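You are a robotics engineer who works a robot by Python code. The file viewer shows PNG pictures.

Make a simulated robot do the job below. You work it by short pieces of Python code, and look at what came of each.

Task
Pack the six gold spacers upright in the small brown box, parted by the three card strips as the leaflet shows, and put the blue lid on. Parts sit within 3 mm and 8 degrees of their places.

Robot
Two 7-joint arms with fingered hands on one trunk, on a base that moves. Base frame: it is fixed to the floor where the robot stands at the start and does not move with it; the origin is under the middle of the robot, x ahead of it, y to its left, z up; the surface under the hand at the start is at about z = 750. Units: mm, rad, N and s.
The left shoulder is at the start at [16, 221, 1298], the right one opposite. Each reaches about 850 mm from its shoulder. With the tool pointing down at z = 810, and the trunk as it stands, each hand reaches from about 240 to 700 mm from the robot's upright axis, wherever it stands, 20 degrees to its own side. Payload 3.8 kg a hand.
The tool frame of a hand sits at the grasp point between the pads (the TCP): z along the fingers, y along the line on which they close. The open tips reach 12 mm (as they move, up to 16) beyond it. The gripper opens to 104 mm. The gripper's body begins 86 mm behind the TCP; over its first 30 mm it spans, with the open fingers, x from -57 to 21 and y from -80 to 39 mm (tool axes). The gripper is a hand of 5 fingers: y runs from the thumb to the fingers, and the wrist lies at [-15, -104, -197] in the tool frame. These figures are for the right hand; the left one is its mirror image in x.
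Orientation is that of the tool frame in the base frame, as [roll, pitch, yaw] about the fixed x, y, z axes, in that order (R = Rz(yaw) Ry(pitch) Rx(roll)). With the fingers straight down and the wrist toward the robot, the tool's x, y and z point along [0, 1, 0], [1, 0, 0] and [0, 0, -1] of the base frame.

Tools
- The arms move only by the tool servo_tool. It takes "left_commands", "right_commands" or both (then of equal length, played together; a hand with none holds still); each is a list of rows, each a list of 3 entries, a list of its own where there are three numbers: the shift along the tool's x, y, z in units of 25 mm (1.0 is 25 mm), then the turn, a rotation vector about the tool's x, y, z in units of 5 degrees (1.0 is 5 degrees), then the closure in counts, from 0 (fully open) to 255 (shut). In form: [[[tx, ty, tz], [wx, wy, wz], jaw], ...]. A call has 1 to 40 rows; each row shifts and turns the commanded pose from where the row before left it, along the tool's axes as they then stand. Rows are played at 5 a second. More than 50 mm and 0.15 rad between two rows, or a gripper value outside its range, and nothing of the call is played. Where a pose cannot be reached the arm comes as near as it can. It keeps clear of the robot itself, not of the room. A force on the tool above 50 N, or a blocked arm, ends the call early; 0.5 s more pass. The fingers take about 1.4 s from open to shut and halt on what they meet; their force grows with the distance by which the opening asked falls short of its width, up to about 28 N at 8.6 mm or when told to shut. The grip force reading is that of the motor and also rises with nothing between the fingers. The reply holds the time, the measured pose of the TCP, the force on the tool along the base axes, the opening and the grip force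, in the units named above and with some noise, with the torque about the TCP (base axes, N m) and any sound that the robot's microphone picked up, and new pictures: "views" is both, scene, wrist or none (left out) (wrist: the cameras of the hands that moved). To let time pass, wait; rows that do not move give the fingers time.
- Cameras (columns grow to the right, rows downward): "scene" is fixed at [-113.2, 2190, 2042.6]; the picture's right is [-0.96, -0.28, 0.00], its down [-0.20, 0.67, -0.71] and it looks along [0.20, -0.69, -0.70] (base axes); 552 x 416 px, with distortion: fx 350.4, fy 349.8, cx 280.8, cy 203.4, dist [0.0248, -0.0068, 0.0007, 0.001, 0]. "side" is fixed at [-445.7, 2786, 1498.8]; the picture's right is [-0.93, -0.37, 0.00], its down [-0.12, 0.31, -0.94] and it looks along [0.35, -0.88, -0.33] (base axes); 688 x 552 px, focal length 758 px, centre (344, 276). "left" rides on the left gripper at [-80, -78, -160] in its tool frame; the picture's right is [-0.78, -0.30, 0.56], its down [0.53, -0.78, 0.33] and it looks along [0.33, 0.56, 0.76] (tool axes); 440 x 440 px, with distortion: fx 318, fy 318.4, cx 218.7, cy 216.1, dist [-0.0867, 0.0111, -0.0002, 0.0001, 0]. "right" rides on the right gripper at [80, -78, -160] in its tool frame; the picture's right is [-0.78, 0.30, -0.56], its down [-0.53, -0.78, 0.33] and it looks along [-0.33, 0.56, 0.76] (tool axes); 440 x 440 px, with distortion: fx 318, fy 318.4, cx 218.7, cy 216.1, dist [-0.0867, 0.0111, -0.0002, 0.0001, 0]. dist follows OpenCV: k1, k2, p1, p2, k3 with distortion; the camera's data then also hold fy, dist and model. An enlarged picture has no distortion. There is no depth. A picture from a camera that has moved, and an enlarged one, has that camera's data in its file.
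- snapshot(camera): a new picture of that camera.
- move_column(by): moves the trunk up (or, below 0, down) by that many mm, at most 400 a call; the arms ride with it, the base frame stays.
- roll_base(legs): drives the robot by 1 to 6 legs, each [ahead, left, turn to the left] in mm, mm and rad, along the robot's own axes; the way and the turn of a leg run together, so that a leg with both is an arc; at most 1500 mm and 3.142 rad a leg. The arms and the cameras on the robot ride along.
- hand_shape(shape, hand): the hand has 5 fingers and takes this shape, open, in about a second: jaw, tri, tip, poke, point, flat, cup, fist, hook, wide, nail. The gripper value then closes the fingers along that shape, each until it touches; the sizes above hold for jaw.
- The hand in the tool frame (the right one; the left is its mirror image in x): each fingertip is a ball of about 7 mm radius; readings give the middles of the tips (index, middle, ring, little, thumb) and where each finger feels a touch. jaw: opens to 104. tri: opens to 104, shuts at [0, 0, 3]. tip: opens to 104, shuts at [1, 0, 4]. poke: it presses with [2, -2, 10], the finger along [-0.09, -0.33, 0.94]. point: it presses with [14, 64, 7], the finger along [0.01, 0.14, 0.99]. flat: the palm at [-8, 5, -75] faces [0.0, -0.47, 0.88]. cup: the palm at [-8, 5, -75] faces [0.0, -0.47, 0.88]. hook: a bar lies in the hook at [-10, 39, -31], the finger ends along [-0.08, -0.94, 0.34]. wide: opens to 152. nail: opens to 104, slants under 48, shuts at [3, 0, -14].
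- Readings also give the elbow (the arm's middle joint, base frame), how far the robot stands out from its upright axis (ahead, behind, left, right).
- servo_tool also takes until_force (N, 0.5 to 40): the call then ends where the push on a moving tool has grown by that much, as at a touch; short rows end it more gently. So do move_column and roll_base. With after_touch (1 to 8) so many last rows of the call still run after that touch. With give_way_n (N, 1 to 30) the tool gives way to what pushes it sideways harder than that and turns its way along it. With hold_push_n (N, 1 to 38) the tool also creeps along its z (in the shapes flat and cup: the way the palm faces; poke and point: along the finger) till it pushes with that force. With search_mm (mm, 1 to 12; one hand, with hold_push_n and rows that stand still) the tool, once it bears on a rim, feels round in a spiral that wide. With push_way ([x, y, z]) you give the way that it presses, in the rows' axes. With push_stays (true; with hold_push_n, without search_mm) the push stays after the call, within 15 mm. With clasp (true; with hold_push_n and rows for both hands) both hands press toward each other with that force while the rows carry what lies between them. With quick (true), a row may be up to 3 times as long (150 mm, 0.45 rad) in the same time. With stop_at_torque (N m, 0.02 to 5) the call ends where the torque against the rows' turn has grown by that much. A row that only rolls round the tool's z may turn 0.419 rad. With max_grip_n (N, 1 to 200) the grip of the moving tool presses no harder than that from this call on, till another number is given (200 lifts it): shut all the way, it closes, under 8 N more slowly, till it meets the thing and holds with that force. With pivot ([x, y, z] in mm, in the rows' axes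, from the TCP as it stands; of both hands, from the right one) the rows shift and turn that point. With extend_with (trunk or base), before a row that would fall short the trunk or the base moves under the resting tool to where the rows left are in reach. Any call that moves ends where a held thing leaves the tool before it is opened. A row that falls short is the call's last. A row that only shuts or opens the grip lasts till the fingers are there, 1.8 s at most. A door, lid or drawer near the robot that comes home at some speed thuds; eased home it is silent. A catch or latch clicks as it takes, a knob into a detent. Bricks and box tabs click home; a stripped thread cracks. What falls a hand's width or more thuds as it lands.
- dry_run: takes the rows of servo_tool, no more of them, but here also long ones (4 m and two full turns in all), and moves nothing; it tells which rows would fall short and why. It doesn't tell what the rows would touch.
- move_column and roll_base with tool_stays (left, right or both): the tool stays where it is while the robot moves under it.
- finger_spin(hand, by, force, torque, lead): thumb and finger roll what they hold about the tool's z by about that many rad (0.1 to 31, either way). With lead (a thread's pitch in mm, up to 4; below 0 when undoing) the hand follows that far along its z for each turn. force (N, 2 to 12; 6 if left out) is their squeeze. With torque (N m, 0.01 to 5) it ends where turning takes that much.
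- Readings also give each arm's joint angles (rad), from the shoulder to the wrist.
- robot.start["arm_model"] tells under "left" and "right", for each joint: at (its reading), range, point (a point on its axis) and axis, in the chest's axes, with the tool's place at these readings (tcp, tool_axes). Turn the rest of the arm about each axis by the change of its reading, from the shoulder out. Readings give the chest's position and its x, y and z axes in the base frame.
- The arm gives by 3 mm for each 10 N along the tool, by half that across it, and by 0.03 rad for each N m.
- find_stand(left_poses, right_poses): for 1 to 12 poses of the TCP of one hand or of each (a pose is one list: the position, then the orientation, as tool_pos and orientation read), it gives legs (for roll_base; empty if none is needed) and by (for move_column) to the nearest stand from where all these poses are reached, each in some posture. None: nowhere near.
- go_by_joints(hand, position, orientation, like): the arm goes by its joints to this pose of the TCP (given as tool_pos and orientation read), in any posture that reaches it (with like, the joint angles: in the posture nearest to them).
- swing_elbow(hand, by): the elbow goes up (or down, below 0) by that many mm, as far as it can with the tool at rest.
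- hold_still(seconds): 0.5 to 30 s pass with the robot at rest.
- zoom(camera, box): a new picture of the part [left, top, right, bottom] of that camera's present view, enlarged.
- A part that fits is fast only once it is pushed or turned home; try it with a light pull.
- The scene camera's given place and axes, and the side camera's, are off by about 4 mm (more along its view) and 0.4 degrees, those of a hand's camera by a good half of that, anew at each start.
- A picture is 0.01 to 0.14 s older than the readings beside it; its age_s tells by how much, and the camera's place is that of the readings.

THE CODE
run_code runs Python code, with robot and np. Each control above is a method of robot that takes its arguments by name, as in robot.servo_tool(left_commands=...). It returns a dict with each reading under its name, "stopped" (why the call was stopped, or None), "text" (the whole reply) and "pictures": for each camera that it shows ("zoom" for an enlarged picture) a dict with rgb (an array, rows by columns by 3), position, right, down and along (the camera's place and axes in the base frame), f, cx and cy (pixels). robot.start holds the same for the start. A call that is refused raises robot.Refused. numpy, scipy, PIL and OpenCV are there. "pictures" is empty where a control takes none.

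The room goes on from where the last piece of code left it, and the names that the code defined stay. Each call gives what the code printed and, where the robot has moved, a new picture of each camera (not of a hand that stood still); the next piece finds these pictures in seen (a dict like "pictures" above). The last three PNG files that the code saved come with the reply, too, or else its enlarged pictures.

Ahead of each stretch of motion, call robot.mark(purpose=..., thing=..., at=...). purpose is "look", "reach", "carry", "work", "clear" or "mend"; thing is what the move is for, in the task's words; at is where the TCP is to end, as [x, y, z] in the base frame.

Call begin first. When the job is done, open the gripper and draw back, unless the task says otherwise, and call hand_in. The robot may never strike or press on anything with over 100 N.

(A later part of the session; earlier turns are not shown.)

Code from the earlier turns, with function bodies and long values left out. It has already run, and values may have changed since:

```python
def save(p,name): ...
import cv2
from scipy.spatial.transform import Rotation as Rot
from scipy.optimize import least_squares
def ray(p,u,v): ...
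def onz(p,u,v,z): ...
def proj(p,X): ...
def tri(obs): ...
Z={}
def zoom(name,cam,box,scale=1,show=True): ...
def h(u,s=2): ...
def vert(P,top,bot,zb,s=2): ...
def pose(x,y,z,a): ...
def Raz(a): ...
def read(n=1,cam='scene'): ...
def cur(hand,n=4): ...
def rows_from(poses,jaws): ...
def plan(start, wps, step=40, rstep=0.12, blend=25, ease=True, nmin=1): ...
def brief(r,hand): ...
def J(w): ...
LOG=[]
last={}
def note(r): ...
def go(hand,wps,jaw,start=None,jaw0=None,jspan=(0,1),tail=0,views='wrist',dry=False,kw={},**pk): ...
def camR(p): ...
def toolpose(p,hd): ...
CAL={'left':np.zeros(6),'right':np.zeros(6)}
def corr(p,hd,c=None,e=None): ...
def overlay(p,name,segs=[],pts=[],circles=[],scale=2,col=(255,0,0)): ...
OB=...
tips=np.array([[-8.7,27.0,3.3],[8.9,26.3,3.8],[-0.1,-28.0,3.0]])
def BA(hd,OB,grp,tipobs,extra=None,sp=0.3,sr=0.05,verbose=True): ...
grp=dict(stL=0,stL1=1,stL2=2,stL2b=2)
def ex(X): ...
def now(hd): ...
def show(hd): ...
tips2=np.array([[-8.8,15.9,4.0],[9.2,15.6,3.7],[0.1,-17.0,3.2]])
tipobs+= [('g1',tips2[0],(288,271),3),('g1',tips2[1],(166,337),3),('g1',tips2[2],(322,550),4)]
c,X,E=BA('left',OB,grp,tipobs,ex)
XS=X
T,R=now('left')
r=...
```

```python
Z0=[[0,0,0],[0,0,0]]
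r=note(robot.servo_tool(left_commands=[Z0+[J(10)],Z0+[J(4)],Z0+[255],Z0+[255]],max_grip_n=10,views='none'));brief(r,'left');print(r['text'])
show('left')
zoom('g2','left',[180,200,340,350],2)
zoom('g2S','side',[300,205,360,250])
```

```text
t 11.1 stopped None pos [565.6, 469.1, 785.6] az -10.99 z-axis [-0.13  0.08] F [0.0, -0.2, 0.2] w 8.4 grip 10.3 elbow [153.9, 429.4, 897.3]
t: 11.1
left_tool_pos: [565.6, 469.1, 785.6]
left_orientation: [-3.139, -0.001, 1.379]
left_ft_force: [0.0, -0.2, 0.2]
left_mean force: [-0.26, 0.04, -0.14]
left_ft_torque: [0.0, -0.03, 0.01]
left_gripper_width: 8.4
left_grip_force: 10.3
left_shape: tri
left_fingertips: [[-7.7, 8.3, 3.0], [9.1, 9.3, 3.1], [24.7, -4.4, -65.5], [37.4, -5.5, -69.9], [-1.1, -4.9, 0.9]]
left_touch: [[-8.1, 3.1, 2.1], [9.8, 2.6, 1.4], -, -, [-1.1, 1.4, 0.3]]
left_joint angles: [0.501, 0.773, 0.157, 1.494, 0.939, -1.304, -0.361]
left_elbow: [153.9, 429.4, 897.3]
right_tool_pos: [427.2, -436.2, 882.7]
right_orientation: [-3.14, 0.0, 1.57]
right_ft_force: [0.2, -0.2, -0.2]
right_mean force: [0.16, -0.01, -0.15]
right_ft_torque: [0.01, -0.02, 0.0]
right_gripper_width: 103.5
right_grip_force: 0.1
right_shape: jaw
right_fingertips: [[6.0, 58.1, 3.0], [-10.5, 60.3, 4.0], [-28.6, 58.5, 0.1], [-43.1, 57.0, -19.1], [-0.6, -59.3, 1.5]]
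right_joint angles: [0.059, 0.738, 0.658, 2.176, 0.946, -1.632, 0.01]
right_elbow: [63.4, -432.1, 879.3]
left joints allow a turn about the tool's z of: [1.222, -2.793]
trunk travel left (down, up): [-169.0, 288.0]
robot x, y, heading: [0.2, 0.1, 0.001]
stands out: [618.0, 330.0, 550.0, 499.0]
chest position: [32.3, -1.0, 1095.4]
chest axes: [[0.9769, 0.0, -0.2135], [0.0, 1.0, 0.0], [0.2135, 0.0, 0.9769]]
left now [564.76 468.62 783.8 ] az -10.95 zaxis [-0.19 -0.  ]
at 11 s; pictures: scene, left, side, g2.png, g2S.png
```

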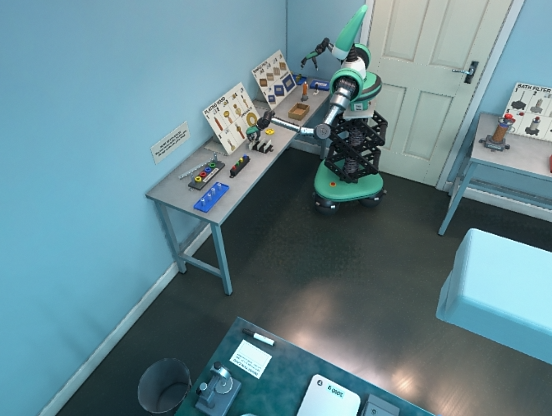

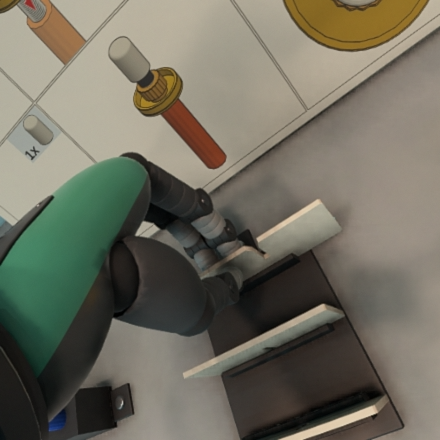

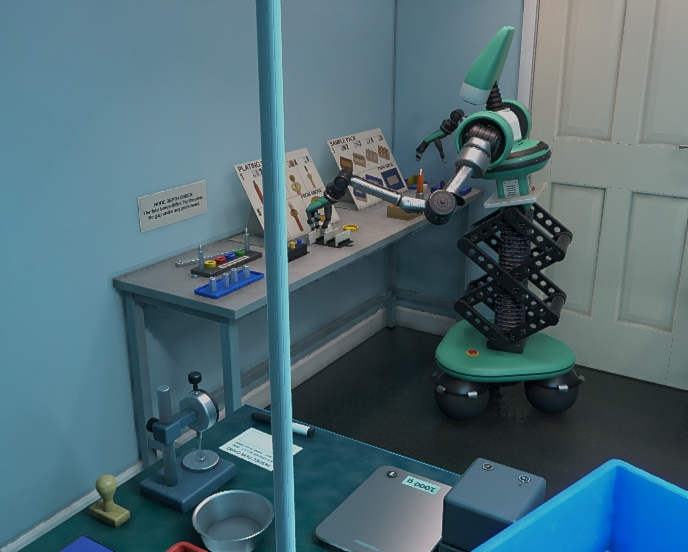

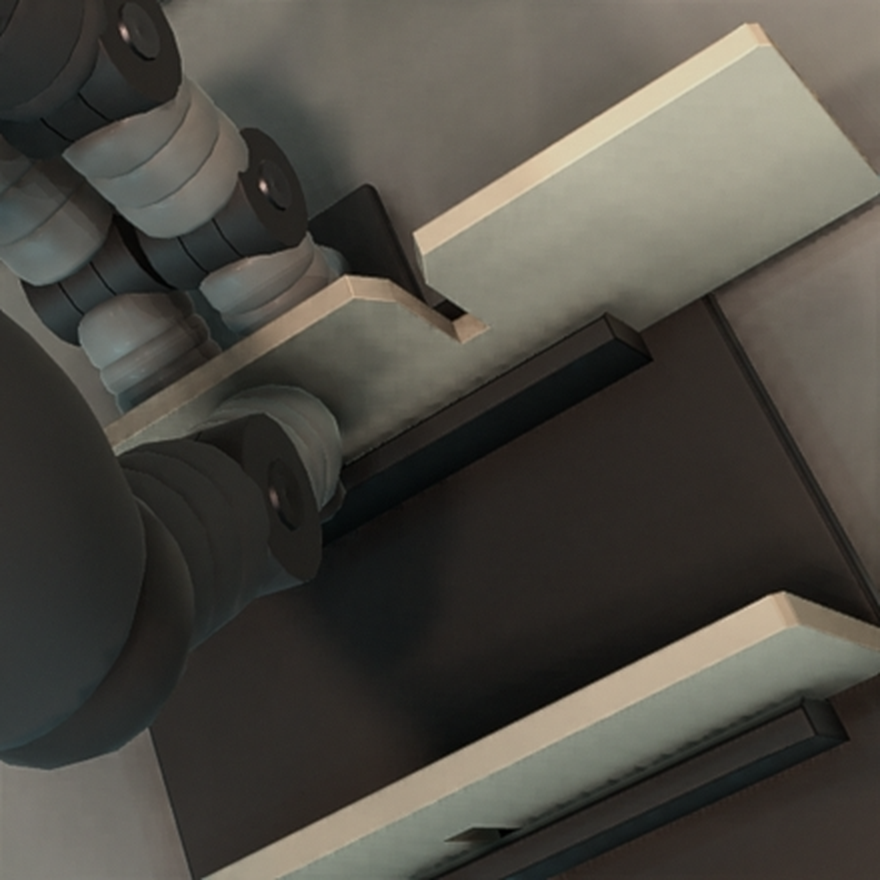

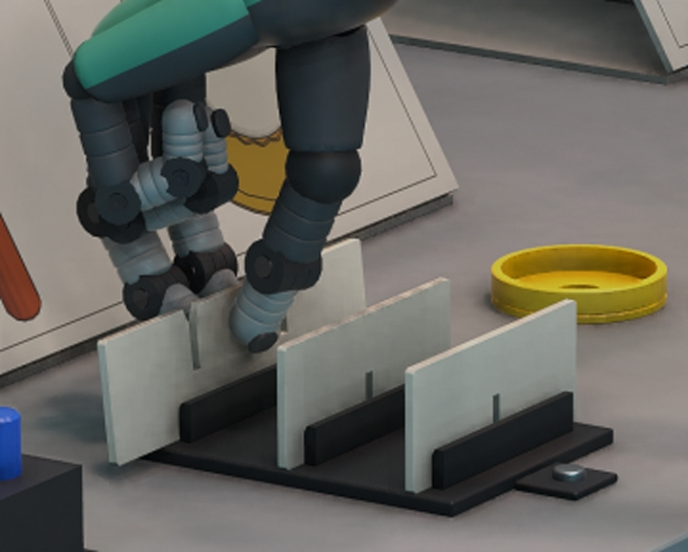

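```python
L=corr(Z['boxL'],'left')
A=onz(L,h(131),h(249),796);B=onz(L,h(303),h(813),796);A2=onz(L,h(879),h(104),796)
print(A,B,np.linalg.norm(A-B),np.degrees(np.arctan2(*(A-A2)[1::-1])))
v=(A-A2)/np.linalg.norm(A-A2);bc=(A+B)/2-v*71.5;print('box centre',bc)
T,R=now('left')
wp=[(T+[0,0,62],R),(np.array([bc[0]+3,bc[1]+15,858]),Raz(-10.8)),]
go('left',wp,255,dry=True)
robot.mark(purpose='carry',thing='long card strip',at=[float(bc[0]),float(bc[1]),782])
p1=plan((T,R),[(T+[0,0,14],R)],step=7,ease=False)
p2=plan(p1[-1],wp,step=42,blend=35)
poses=p1+p2[1:]
r=note(robot.servo_tool(left_commands=rows_from(poses,[255]*(len(poses)-1)),views='none'));brief(r,'left');print(r['left_fingertips'],r.get('left_touch'))
show('left')
zoom('h1','left',[180,180,440,440],2)
zoom('h1S','side',[370,150,450,230])
```

```text
[452.15  85.66 796.  ] [356.99 103.51 796.  ] 96.82076984776833 79.22997213118714
box centre [391.21  24.35 796.  ]
16 every row is in reach
left fingertips at the last pose, as now bent (base frame): [[403.0, 28.0, 856.0], [406.0, 45.0, 856.0], [395.0, 63.0, 924.0], [397.0, 75.0, 929.0], [391.0, 38.0, 858.0]]
t 15.1 stopped None pos [395.0, 37.4, 857.0] az -10.76 z-axis [0.21 0.02] F [0.6, 0.9, -0.3] w 8.6 grip 9.8 elbow [206.0, 296.9, 834.7]
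[[-7.9, 7.9, 2.7], [9.1, 9.3, 3.1], [24.9, -4.5, -65.8], [37.2, -5.3, -71.3], [0.2, -5.4, 0.8]] [[-8.2, 3.8, 1.7], [9.4, 3.4, 1.8], None, None, [0.1, 0.7, 0.7]]
left now [395.81  38.16 857.3 ] az -10.70 zaxis [ 0.22 -0.13]
at 15 s; pictures: scene, left, side, h1.png, h1S.png
```

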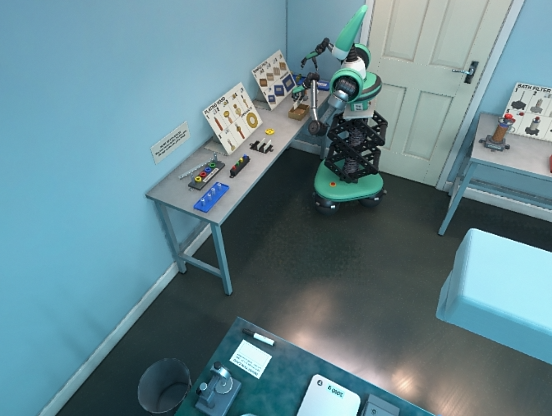

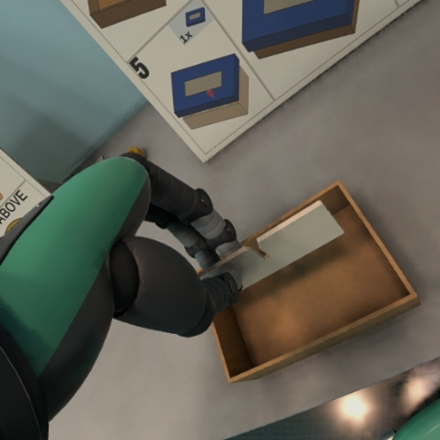

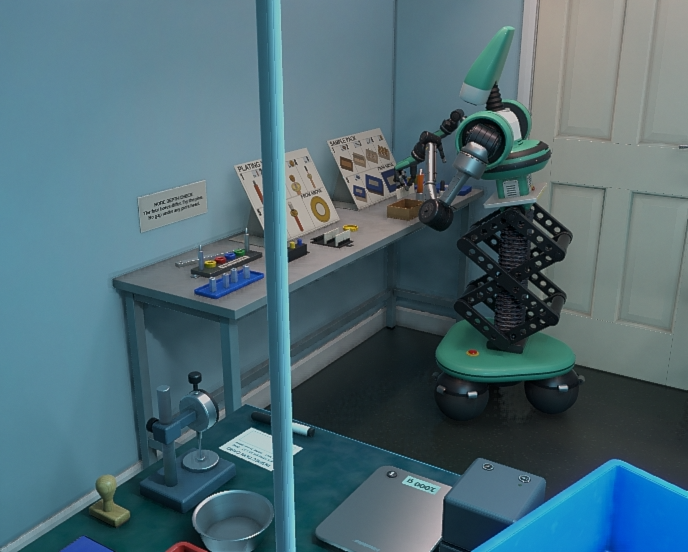

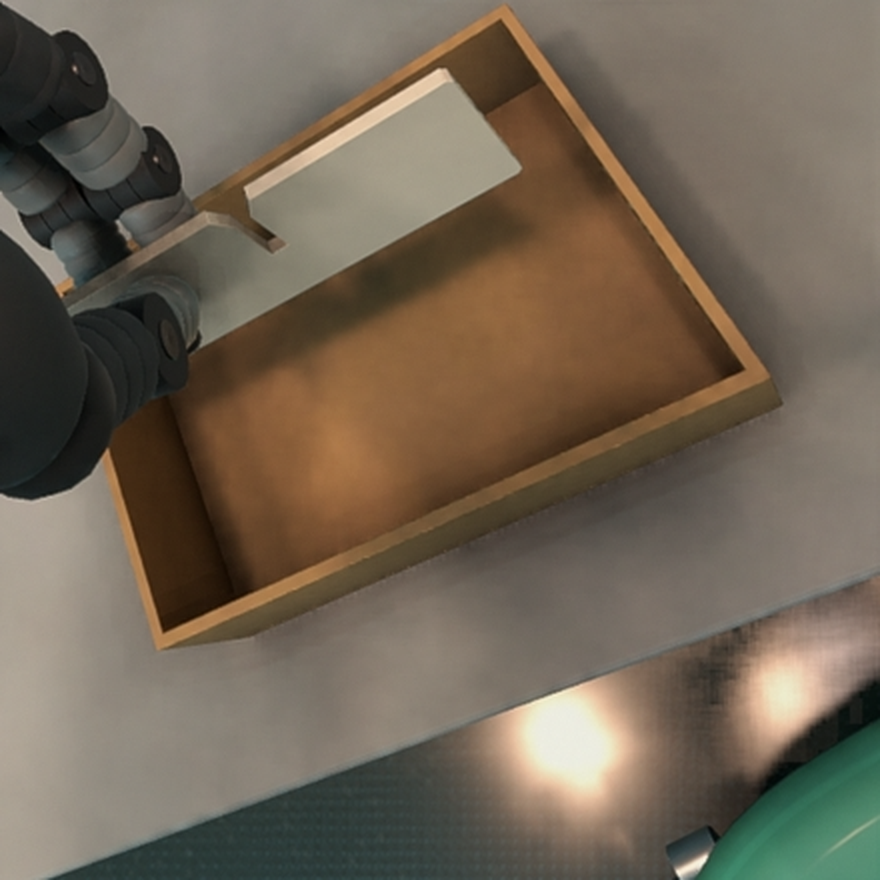

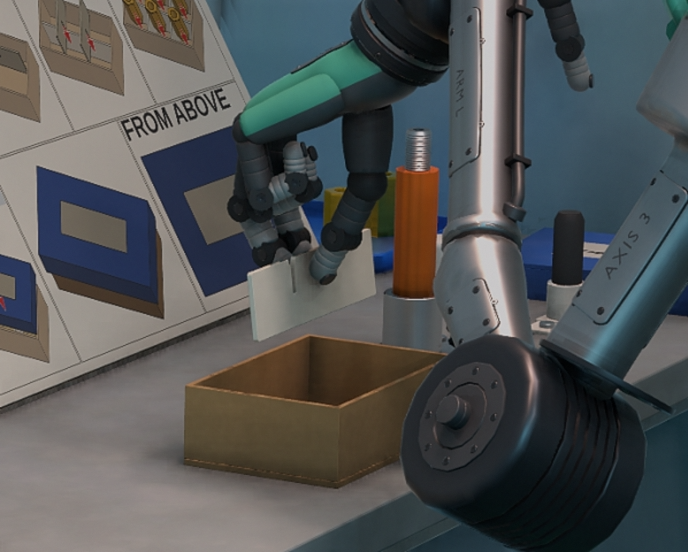

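```python
from scipy.ndimage import map_coordinates, gaussian_filter1d
FIX={'side':np.zeros(6),'scene':np.zeros(6)}
def corrF(p,cam,c=None):
    c=FIX[cam] if c is None else c
    q=dict(p);Rc=camR(p)@Rot.from_rotvec(np.radians(c[3:])).as_matrix();q['position']=p['position']+c[:3];q['right'],q['down'],q['along']=Rc.T;return q
def find_edges(p,a,b,s0,s1,k,sp=4,thr=3.0):
    img=p['rgb'].astype(float);H,W=img.shape[:2]
    q=proj(p,[a+(b-a)*s0,a+(b-a)*s1]);n=max(2,int(np.linalg.norm(q[1]-q[0])/sp));out=[]
    for s in np.linspace(s0,s1,n):
        u=proj(p,[a+(b-a)*s,a+(b-a)*(s+1e-3)]);t=u[1]-u[0];t/=np.linalg.norm(t);nn=np.array([-t[1],t[0]]);u=u[0]
        if not(k+2<u[0]<W-k-3 and k+2<u[1]<H-k-3): continue
        o=np.arange(-k-2,k+2.01,0.25);al=np.arange(-2,2.1,1)
        pts=u+o[:,None,None]*nn+al[None,:,None]*t
        pr=np.stack([map_coordinates(img[...,c],[pts[...,1],pts[...,0]],order=1,mode='nearest').mean(1) for c in range(3)],1)
        g=np.linalg.norm(gaussian_filter1d(pr,2.0,axis=0,order=1),axis=1)*4
        idx=[i for i in range(1,len(o)-1) if abs(o[i])<=k and g[i]>=g[i-1] and g[i]>g[i+1] and g[i]>thr]
        if not idx: continue
        i=max(idx,key=lambda i:g[i]*np.exp(-(o[i]/k)**2))
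        d=o[i]+0.25*0.5*(g[i-1]-g[i+1])/(g[i-1]-2*g[i]+g[i+1])
        out.append((s,u+d*nn,nn))
    return out
def efit(model,x0,sd,views,ks=(4,2.5,1.5),sig=0.35,verbose=True,extra=None):
    # x0, sd: dicts. views: (name, camfn(x)->picture, [(edge,s0,s1)])
    names=[k for k in x0 if sd.get(k,0)>0];x=dict(x0);S=np.array([sd[k] for k in names]);v0=np.array([x0[k] for k in names],float);v=v0.copy()
    for k in ks:
        x.update(zip(names,v));M=model(x);obs=[]
        for vi,(nm,cf,el) in enumerate(views):
            p=cf(x)
            for e,s0,s1 in el:
                o=find_edges(p,*M[e],s0,s1,k)
                if o: obs.append((vi,e,np.array([i[0] for i in o]),np.array([i[1] for i in o]),np.array([i[2] for i in o])))
        def res(v,raw=False):
            y=dict(x);y.update(zip(names,v));M=model(y);Ps=[cf(y) for _,cf,_ in views];out=[]
            for vi,e,s,u,nn in obs:
                a,b=M[e];r=((proj(Ps[vi],a+np.outer(s,b-a))-u)*nn).sum(1)
                if raw: out.append(r)
                else:
                    r=r/sig;out.append(np.sign(r)*np.sqrt(np.log1p(r*r))*min(1,np.sqrt(6/len(r))))
            if raw: return out
            return np.concatenate(out+[(v-v0)/S]+([np.array(extra(y))] if extra else []))
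        so=least_squares(res,v,x_scale=S);v=so.x
    x.update(zip(names,v));err=np.sqrt(np.diag(np.linalg.inv(so.jac.T@so.jac)))
    if verbose:
        print('  '.join('%s %.2f(%.2f)'%(k,x[k],e) for k,e in zip(names,err)))
        print('  '.join('%s/%s n%d %.2f~%.2f'%(views[o[0]][0],o[1],len(r),np.median(r),np.median(abs(r-np.median(r)))) for o,r in zip(obs,res(v,True))))
    return x
def showfit(model,x,view,name='o1',scale=2):
    M=model(x);nm,cf,el=view
    overlay(cf(x),name,segs=[(M[e][0]+(M[e][1]-M[e][0])*a,M[e][0]+(M[e][1]-M[e][0])*b) for e,a,b in el],scale=scale)
def bframe(x):
    a=np.radians(x['ba']);return np.array([x['bx'],x['by'],0]),np.array([np.cos(a),np.sin(a),0]),np.array([-np.sin(a),np.cos(a),0])
def boxm(x):
    c,u,v=bframe(x);M={}
    def P(i,j,z,t): return c+u*i*(x['W']/2-t)+v*j*(x['L']/2-t)+[0,0,z]
    for nm,z,t in [('o',x['zr'],0),('i',x['zr'],x['t']),('f',x['zf'],x['t']),('b',x['zb'],0)]:
        # far, near run right to left; left, right run near to far
        M[nm+'F']=(P(1,-1,z,t),P(1,1,z,t));M[nm+'N']=(P(-1,-1,z,t),P(-1,1,z,t))
        M[nm+'L']=(P(-1,1,z,t),P(1,1,z,t));M[nm+'R']=(P(-1,-1,z,t),P(1,-1,z,t))
    for nm,i,j in [('FL',1,1),('FR',1,-1),('NL',-1,1),('NR',-1,-1)]:
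        M['v'+nm]=(P(i,j,x['zb'],0),P(i,j,x['zr'],0));M['w'+nm]=(P(i,j,x['zf'],x['t']),P(i,j,x['zr'],x['t']))
    return M
P=corr(Z['h1'],'left');L=corr(Z['boxL'],'left')
print(tri([(P,h(160),h(650)),(L,h(303),h(813))]))
for z in (794,796):
    q=np.array([onz(P,h(u),h(v),z) for u,v in [(160,650),(770,375),(506,4)]]);print(q,np.linalg.norm(q[0]-q[1]),np.linalg.norm(q[2]-q[1]))
print(vert(P,(770,375),(782,404),751))
zoom('h1b','left',[200,190,360,320],2)
zoom('h1c','side',[392,170,428,200])
zoom('h1d','scene',[285,85,315,122])
```

```text
(array([356.98, 103.24, 798.35]), [0.48, 0.48])
[[357.78 106.21 794.  ]
 [331.39 -36.   794.  ]
 [426.91 -53.9  794.  ]] 144.63580903174636 97.17975267823671
[[357.3  105.04 796.  ]
 [331.15 -35.89 796.  ]
 [425.81 -53.64 796.  ]] 143.34455590900382 96.31216905594312
(array([330.9 , -35.72, 751.  ]), array([330.87, -35.78, 798.21]))
at 15 s; pictures: h1b.png, h1c.png, h1d.png
```

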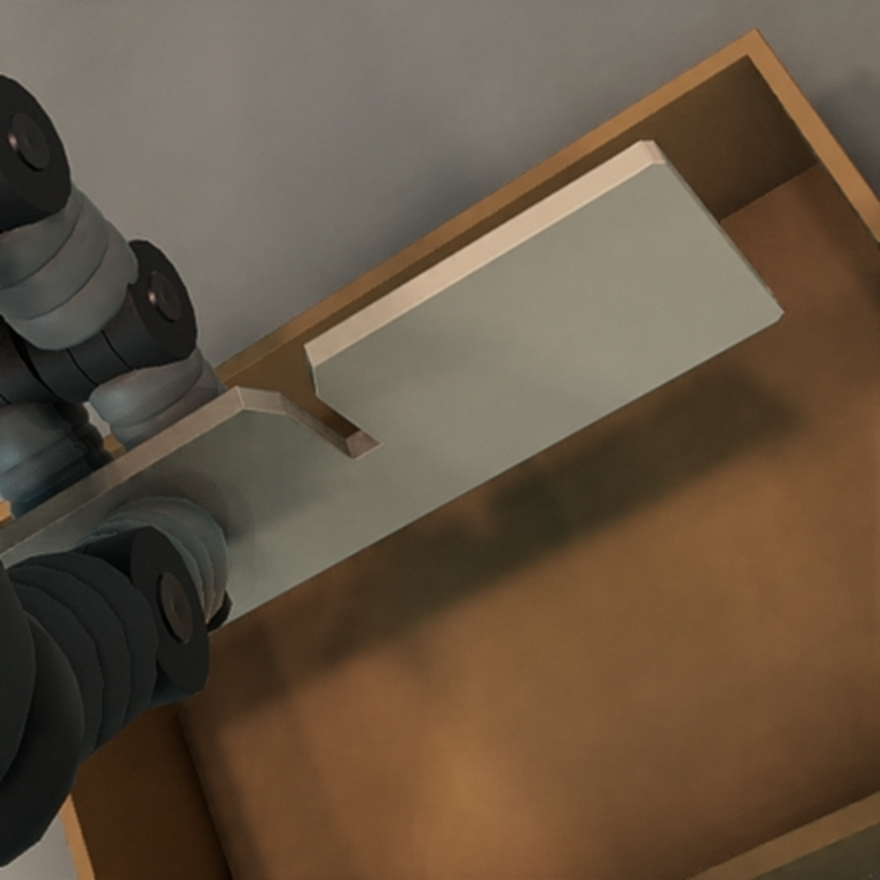

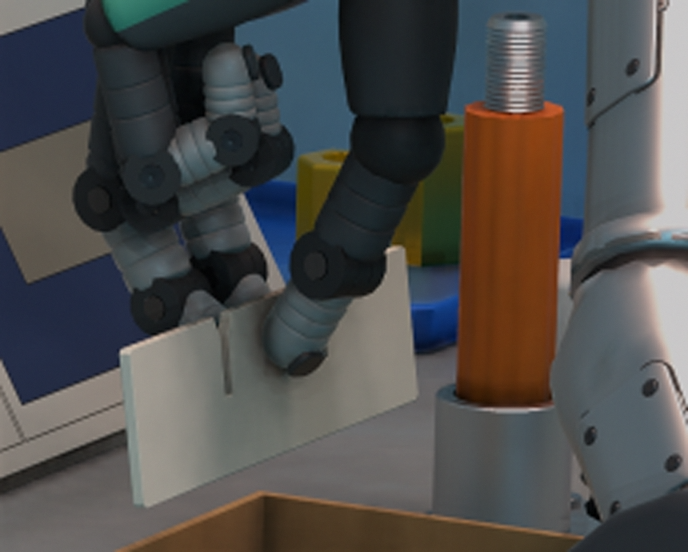

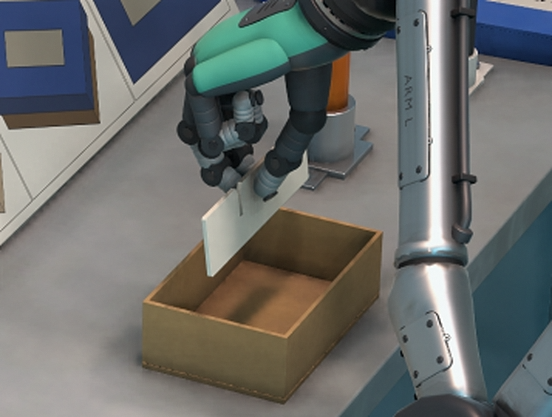

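```python
def HC(n,hd='left',e=None):
    p=corr(Z[n],hd)
    if e is None: return lambda x:p
    return lambda x:dict(p,position=p['position']+np.array([x[e+'x'],x[e+'y'],x[e+'z']]))
def FC(n,cam):
    return lambda x:corrF(Z[n],cam,np.array([x.get(cam+str(i),FIX[cam][i]) for i in range(6)]))
x0=dict(bx=390.9,by=25.2,ba=-10.6,L=141.9,W=95.3,t=2.5,zr=798.2,zf=754,zb=751.2,ex=0,ey=0,ez=0)
sd=dict(bx=3,by=3,ba=1,L=3,W=3,t=1,zr=3,zf=3,zb=3,ex=.4,ey=.4,ez=.4)
vL=('boxL',HC('boxL','left','e'),[('oF',0.1,0.97),('iF',0.1,0.97),('oL',.03,.97),('iL',.03,.97),('oN',.45,.97),('iN',.45,.97),('fL',.1,.9)])
vH=('h1',HC('h1'),[('oF',0.02,0.55),('iF',0.02,0.55),('oR',.03,.97),('iR',.03,.97),('oN',.03,.97),('iN',.03,.97),('oL',.03,.45),('iL',.03,.45),('fF',0.02,0.1),('fL',.25,.9),('vNR',.1,.9)])
vH2=('h1b',HC('h1b'),[('oF',0.02,0.55),('iF',0.02,0.55),('oR',.6,.97),('iR',.6,.97),('fF',0.02,0.1)])
xb=efit(boxm,x0,sd,[vL,vH,vH2],ks=(2.5,2,1.5))
showfit(boxm,xb,vH,'o1');showfit(boxm,xb,vL,'o2')
# fixed cameras from clicked box corners and strips
M=boxm(xb);cor=dict(A=M['oL'][1],B=M['oL'][0],C=M['oR'][0],D=M['oR'][1])
FO={'side':[('boxS',cor['A'],127,258),('boxS',cor['B'],363,293),('boxS',cor['C'],545,212),('boxS',cor['D'],316,181)]+[('stS',XS[k],*uv) for k,uv in dict(lL=(53,256),lR=(307,154),s1L=(225,259),s1R=(388,192),s2L=(353,284),s2R=(515,213)).items()],
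'scene':[('boxC',cor['A'],113,233),('boxC',cor['B'],289,277),('boxC',cor['C'],406,148),('boxC',cor['D'],237,107)]+[('stC',XS[k],*uv) for k,uv in dict(lL=(91,215),lR=(243,63),s1L=(206,214),s1R=(304,114),s2L=(296,241),s2R=(390,139)).items()]}
for cam,o in FO.items():
    f=lambda c:np.r_[np.concatenate([proj(corrF(Z[n],cam,c),X)[0]-[u,v] for n,X,u,v in o])/1.0,c[:3]/5,c[3:]/0.4]
    s=least_squares(f,np.zeros(6));FIX[cam]=s.x;print(cam,s.x,s.fun[:-6])
```

```text
bx 391.66(0.18)  by 25.96(0.10)  ba -10.71(0.03)  L 143.84(0.29)  W 96.88(0.18)  t 2.86(0.03)  zr 796.43(0.44)  zf 754.67(0.52)  zb 751.20(3.00)  ex 0.49(0.22)  ey 1.69(0.10)  ez -0.34(0.36)
boxL/oF n87 -0.24~0.06  boxL/iF n84 -0.03~0.07  boxL/oL n69 -0.07~0.05  boxL/iL n65 -0.03~0.03  boxL/oN n57 0.06~0.12  boxL/iN n55 0.15~0.07  boxL/fL n51 -0.00~0.05  h1/oF n38 -0.09~0.05  h1/iF n36 -0.07~0.04  h1/oR n53 -0.07~0.07  h1/iR n50 0.01~0.05  h1/oN n78 -0.12~0.07  h1/iN n75 -0.20~0.11  h1/oL n21 0.07~0.05  h1/iL n20 0.10~0.03  h1/fF n5 -0.20~0.03  h1/fL n22 -0.05~0.08  h1/vNR n2 -0.47~0.08  h1b/oF n65 0.25~0.06  h1b/iF n63 0.20~0.10  h1b/oR n23 0.11~0.20  h1b/iR n25 -0.01~0.05  h1b/fF n9 0.03~0.04
side [-5.83 -1.66 -2.67  0.26 -0.2  -0.16] [-0.28 -0.75  0.41 -0.27  0.67  1.12 -1.03 -0.72  0.79 -0.43 -1.01 -0.16 -0.28  0.88  0.61  0.06  0.28 -1.03 -0.18  1.24]
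scene [-5.19  0.42 -1.82  0.08 -0.26 -0.08] [ 0.14 -0.37 -0.15  1.18  0.67  0.41 -1.16 -0.85  0.5   0.1  -0.86 -0.71  0.22  0.45 -0.24 -0.92 -0.43  0.52  1.3   0.2 ]
at 15 s; pictures: o1.png, o2.png
```

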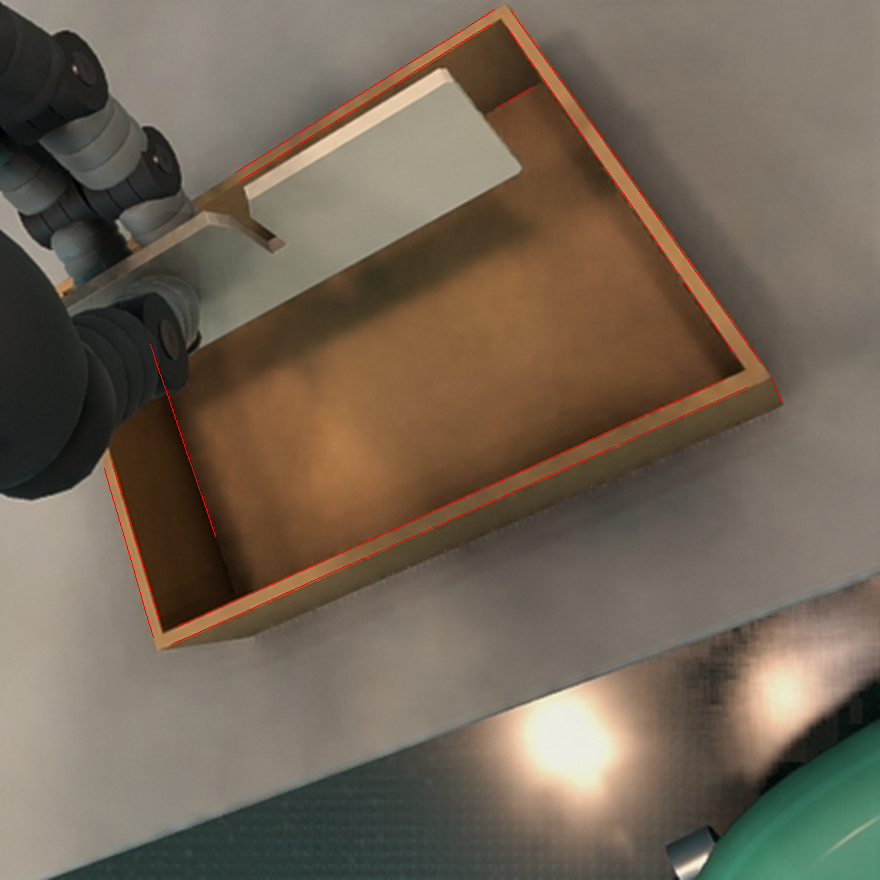

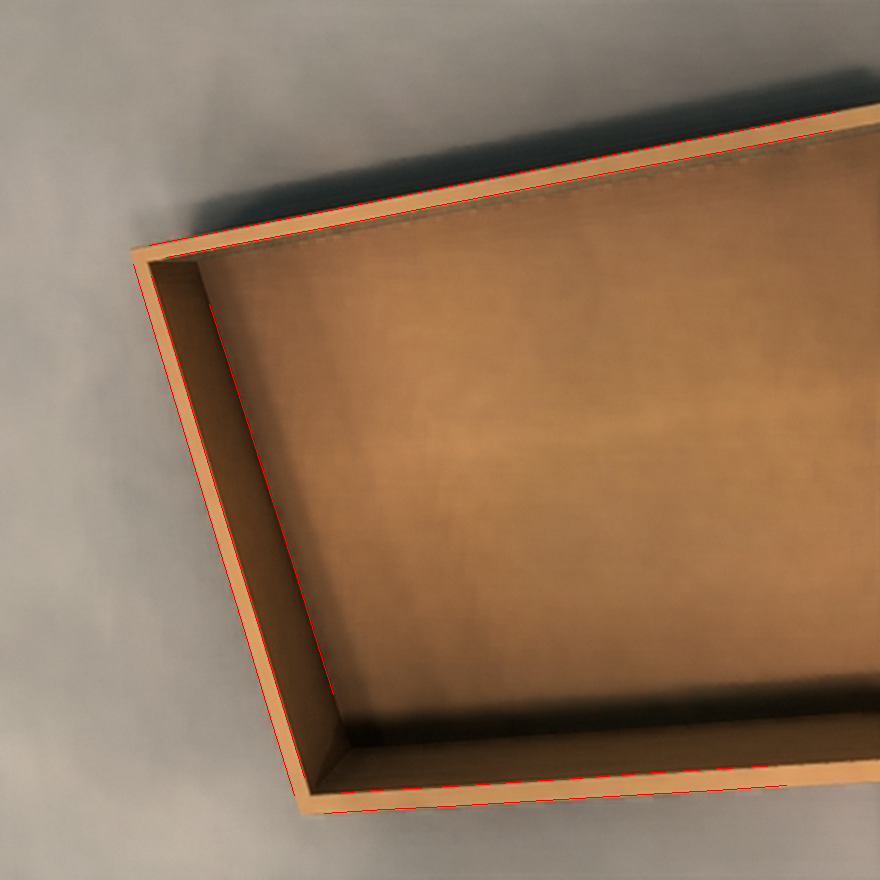

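```python
def shift_test(cam,b1,b2):
    A=robot.zoom(camera=cam,box=b1)['pictures']['zoom'];B=robot.zoom(camera=cam,box=b2)['pictures']['zoom']
    k=B['f']/A['f'];ga=cv2.cvtColor(A['rgb'],cv2.COLOR_RGB2GRAY).astype(np.float32);gb=cv2.cvtColor(B['rgb'],cv2.COLOR_RGB2GRAY).astype(np.float32)
    Mw=np.array([[1/k,0,A['cx']-B['cx']/k],[0,1/k,A['cy']-B['cy']/k]],np.float32)
    gbb=cv2.GaussianBlur(gb,(0,0),k*0.6)
    _,M2=cv2.findTransformECC(gbb,ga,Mw.copy(),cv2.MOTION_AFFINE,(3,200,1e-7),None,1)
    cc=np.array([gb.shape[1]/2,gb.shape[0]/2,1]);d=(M2-Mw)@cc
    print(cam,'k',k,'shift',d,'-> centre offset',d/(1-1/k),'scale',M2[0,0]*k)
shift_test('left',[100,100,440,440],[280,170,380,270])
shift_test('left',[140,140,440,440],[200,300,300,400])
shift_test('side',[250,100,530,330],[380,170,450,230])
shift_test('scene',[200,40,400,200],[270,80,330,130])
```

```text
left k 3.5414364640883975 shift [-0.25 -0.28] -> centre offset [-0.35 -0.4 ] scale 1.000473
left k 3.0645910780669148 shift [-0.37 -0.28] -> centre offset [-0.55 -0.41] scale 0.99711794
side k 3.833397439419748 shift [-0.31 -0.44] -> centre offset [-0.41 -0.6 ] scale 1.0002366
scene k 3.197140050212859 shift [-0.36 -0.4 ] -> centre offset [-0.52 -0.58] scale 0.99884564
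at 15 s; pictures: 081_zoom.png, 082_zoom.png, 083_zoom.png
```

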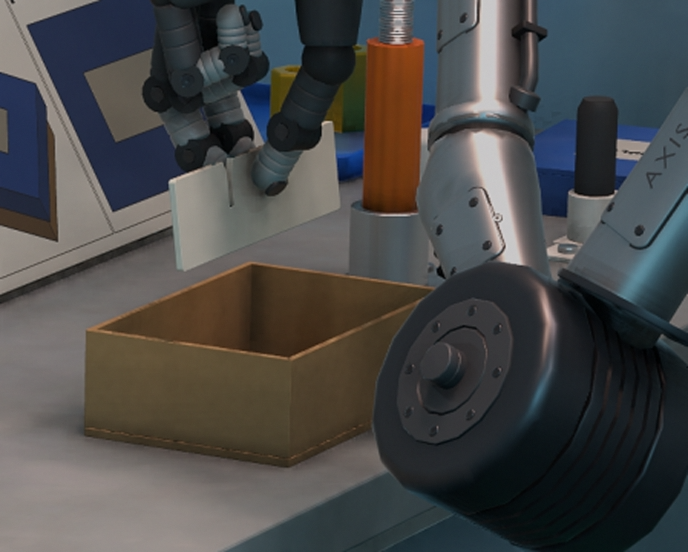

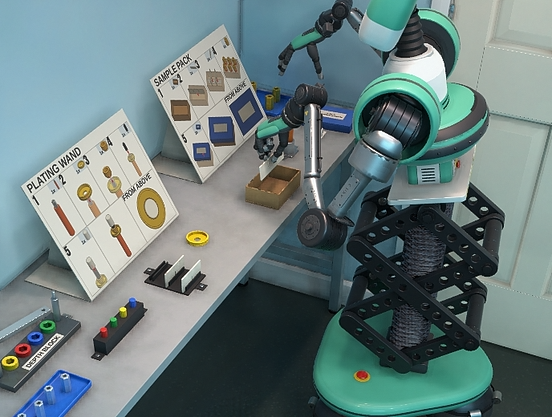

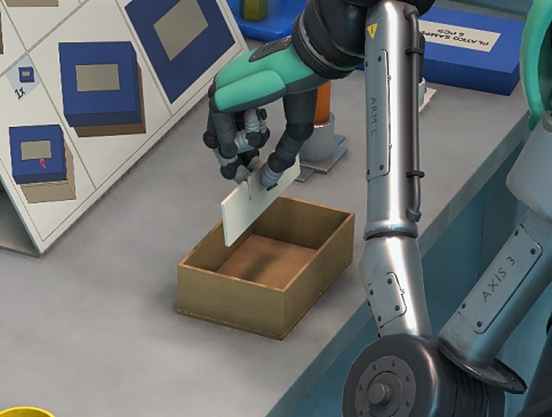

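```python
_ray,_proj=ray,proj
def ray(p,u,v): return _ray(p,u+0.5,v+0.5)
def proj(p,X): return _proj(p,X)-0.5
def stripm(pre,o,R,L,H,t,slots=(),sw=4,sdp=18,up=True):
    # o: top middle; R columns: n (toward far side), e (along), up
    P=lambda n,e,z:o+R@np.array([n*t/2,e,z]);M={}
    for f,n in (('N',-1),('F',1)):
        M[pre+'t'+f]=(P(n,-L/2,0),P(n,L/2,0));M[pre+'b'+f]=(P(n,-L/2,-H),P(n,L/2,-H))
        M[pre+'R'+f]=(P(n,-L/2,-H),P(n,-L/2,0));M[pre+'L'+f]=(P(n,L/2,-H),P(n,L/2,0))
        for i,s in enumerate(slots):
            z1=0 if up else -H;z0=-sdp if up else -H+sdp
            M[pre+'s%dR'%i+f]=(P(n,s-sw/2,z0),P(n,s-sw/2,z1));M[pre+'s%dL'%i+f]=(P(n,s+sw/2,z0),P(n,s+sw/2,z1));M[pre+'s%dB'%i+f]=(P(n,s-sw/2,z0),P(n,s+sw/2,z0))
    M[pre+'tR']=(P(-1,-L/2,0),P(1,-L/2,0));M[pre+'tL']=(P(-1,L/2,0),P(1,L/2,0))
    return M
def SR(az,lean=0,pitch=0): return Rot.from_euler('ZXY',[az,pitch,lean],degrees=True).as_matrix()
def allm(x):
    M=boxm(x)
    M.update(stripm('l',np.array([x['lx'],x['ly'],x['sz']]),SR(x['sa']),x['LL'],x['H'],x['st'],(-x['sp'],x['sp']),x['sw'],x['sdp']))
    for k in 'ab': M.update(stripm(k,np.array([x[k+'x_'],x[k+'y_'],x['sz']]),SR(x['sa']),x['LS'],x['H'],x['st']))
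    return M
def HCC(n,g,hd='left'):
    return lambda x:corr(Z[n],hd,np.array([x['c%d'%i] for i in range(6)]),np.array([x['e%d_%d'%(g,i)] for i in range(6)]))
x0=dict(xb);x0.update(lx=563.6,ly=467.9,sz=791.6,sa=-10.65,LL=136.5,LS=89.5,H=36,st=3,sp=23.5,sw=4,sdp=18,ax_=519.2,ay_=476.25,bx_=474.8,by_=484.7)
sd=dict(bx=3,by=3,ba=1,L=3,W=3,t=1,zr=3,zf=3,lx=3,ly=3,sz=3,sa=1,LL=2,LS=2,H=2,st=.5,sw=1,sdp=2,ax_=3,ay_=3,bx_=3,by_=3)
for i in range(6):
    x0['c%d'%i]=CAL['left'][i];sd['c%d'%i]=[.7,.7,1.2,.2,.2,.2][i]
    for g in range(5): x0['e%d_%d'%(g,i)]=0;sd['e%d_%d'%(g,i)]=[.5,.5,.5,.06,.06,.06][i]
x0['e0_1']=0.8;x0['e4_1']=-0.3
VV=[('boxL',HCC('boxL',0),vL[2]),('h1',HCC('h1',4),vH[2]),('h1b',HCC('h1b',4),vH2[2]),
('stL',HCC('stL',0),[('ltF',.03,.28),('ltF',.4,.6),('ltF',.72,.97),('atF',.05,.95),('atN',.3,.95),('btN',.05,.95),('btF',.05,.95),('lRF',.1,.9),('aRF',.1,.9),('atL',.3,.7),('btL',.3,.7),('ltL',.3,.7)]),
('stL1',HCC('stL1',1),[('ltF',.03,.28),('ltF',.4,.6),('ltF',.72,.97),('ltN',.03,.28),('atF',.05,.95),('atN',.05,.95),('btN',.05,.95),('btF',.05,.95),('lbN',.02,.15),('lRN',.1,.9),('lLN',.1,.9),('atL',.3,.7),('btL',.3,.7),('ltL',.3,.7),('bRN',.1,.9)]),
('stL2',HCC('stL2',2),[('ltF',.03,.28),('ltF',.4,.6),('atF',.05,.95),('atN',.05,.95),('btN',.05,.95),('btF',.05,.95),('lbN',.02,.15),('lRN',.1,.9),('atL',.3,.7),('btL',.3,.7),('aRF',.1,.9),('aLN',.2,.9),('bRN',.1,.9)]),
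('g1',HCC('g1',3),[('ltF',.03,.28),('ltF',.4,.6),('ltN',.03,.28),('ltN',.4,.6),('atF',.05,.6),('atN',.05,.6),('lbN',.02,.25),('lRF',.1,.9),('aRF',.4,.9),('ls0RN',.1,.6),('ls0LN',.1,.6),('ls0BN',.3,.7)])]
xa=efit(allm,x0,sd,VV,ks=(3,2,1.5))
showfit(allm,xa,VV[-1],'o1');showfit(allm,xa,VV[-3],'o2')
```

```text
bx 391.87(0.74)  by 25.23(0.71)  ba -10.71(0.07)  L 143.74(0.41)  W 96.82(0.25)  t 2.86(0.03)  zr 796.37(1.23)  zf 754.78(1.31)  lx 563.86(0.72)  ly 467.72(0.72)  sz 793.09(1.09)  sa -10.66(0.07)  LL 135.94(0.15)  LS 89.24(0.13)  H 37.76(0.17)  st 3.10(0.02)  sw 3.82(0.07)  sdp 19.39(0.16)  ax_ 519.61(0.71)  ay_ 476.01(0.72)  bx_ 475.37(0.72)  by_ 484.36(0.73)  c0 1.58(0.63)  e0_0 -0.13(0.40)  e1_0 -0.55(0.35)  e2_0 0.67(0.29)  e3_0 0.00(0.31)  e4_0 -0.02(0.41)  c1 -1.00(0.63)  e0_1 0.92(0.38)  e1_1 0.28(0.35)  e2_1 0.35(0.30)  e3_1 -0.22(0.31)  e4_1 -0.78(0.36)  c2 -0.68(1.01)  e0_2 -0.38(0.38)  e1_2 -0.26(0.33)  e2_2 0.18(0.29)  e3_2 0.42(0.32)  e4_2 0.01(0.45)  c3 0.18(0.06)  e0_3 -0.02(0.05)  e1_3 0.01(0.05)  e2_3 0.01(0.06)  e3_3 -0.01(0.05)  e4_3 0.01(0.05)  c4 -0.10(0.05)  e0_4 -0.01(0.05)  e1_4 0.00(0.05)  e2_4 -0.00(0.05)  e3_4 0.01(0.05)  e4_4 -0.01(0.06)  c5 -0.21(0.07)  e0_5 0.03(0.04)  e1_5 0.05(0.04)  e2_5 -0.02(0.04)  e3_5 -0.05(0.04)  e4_5 -0.02(0.05)
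boxL/oF n87 -0.13~0.04  boxL/iF n84 0.07~0.05  boxL/oL n69 -0.03~0.04  boxL/iL n65 0.02~0.02  boxL/oN n57 -0.04~0.11  boxL/iN n55 0.06~0.07  boxL/fL n51 0.00~0.05  h1/oF n38 0.07~0.06  h1/iF n36 0.10~0.03  h1/oR n53 -0.06~0.04  h1/iR n50 0.04~0.05  h1/oN n78 -0.03~0.07  h1/iN n75 -0.04~0.09  h1/oL n21 0.03~0.04  h1/iL n20 0.06~0.03  h1/fF n5 0.01~0.04  h1/fL n22 -0.15~0.09  h1/vNR n3 -0.40~0.05  h1b/oF n65 0.03~0.08  h1b/iF n63 -0.04~0.05  h1b/oR n23 0.08~0.17  h1b/iR n24 -0.01~0.04  h1b/fF n9 -0.10~0.04  stL/ltF n13 -0.08~0.02  stL/ltF n10 -0.12~0.03  stL/ltF n11 0.06~0.03  stL/atF n31 -0.10~0.09  stL/atN n22 -0.00~0.06  stL/btN n32 0.01~0.08  stL/btF n32 -0.00~0.04  stL/lRF n11 0.17~0.03  stL/aRF n12 0.02~0.02  stL/atL n2 0.10~0.01  stL/btL n2 -0.01~0.12  stL/ltL n2 -0.11~0.01  stL1/ltF n19 -0.03~0.05  stL1/ltF n14 -0.10~0.02  stL1/ltF n16 -0.06~0.09  stL1/ltN n19 0.10~0.02  stL1/atF n44 -0.14~0.03  stL1/atN n44 0.04~0.03  stL1/btN n48 -0.00~0.03  stL1/btF n48 0.00~0.02  stL1/lbN n6 0.16~0.20  stL1/lRN n2 -0.56~0.34  stL1/lLN n4 0.21~0.04  stL1/atL n2 0.07~0.02  stL1/btL n2 -0.00~0.00  stL1/ltL n2 -0.03~0.05  stL1/bRN n2 0.06~0.35  stL2/ltF n23 0.00~0.05  stL2/ltF n16 -0.01~0.01  stL2/atF n54 -0.09~0.03  stL2/atN n55 -0.04~0.02  stL2/btN n62 -0.07~0.07  stL2/btF n61 0.09~0.04  stL2/lbN n11 -0.08~0.04  stL2/lRN n5 -0.31~0.10  stL2/atL n2 -0.13~0.04  stL2/btL n2 -0.12~0.10  stL2/aRF n3 0.34~0.05  stL2/aLN n7 0.27~0.02  stL2/bRN n3 -0.02~0.00  g1/ltF n42 0.06~0.04  g1/ltF n28 -0.12~0.08  g1/ltN n43 -0.05~0.08  g1/ltN n28 0.16~0.17  g1/atF n62 0.07~0.03  g1/atN n63 -0.04~0.09  g1/lbN n34 0.06~0.05  g1/lRF n15 0.11~0.06  g1/aRF n7 -0.08~0.03  g1/ls0RN n5 0.00~0.16  g1/ls0LN n5 0.02~0.02  g1/ls0BN n2 0.01~0.04
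at 15 s; pictures: o1.png, o2.png
```

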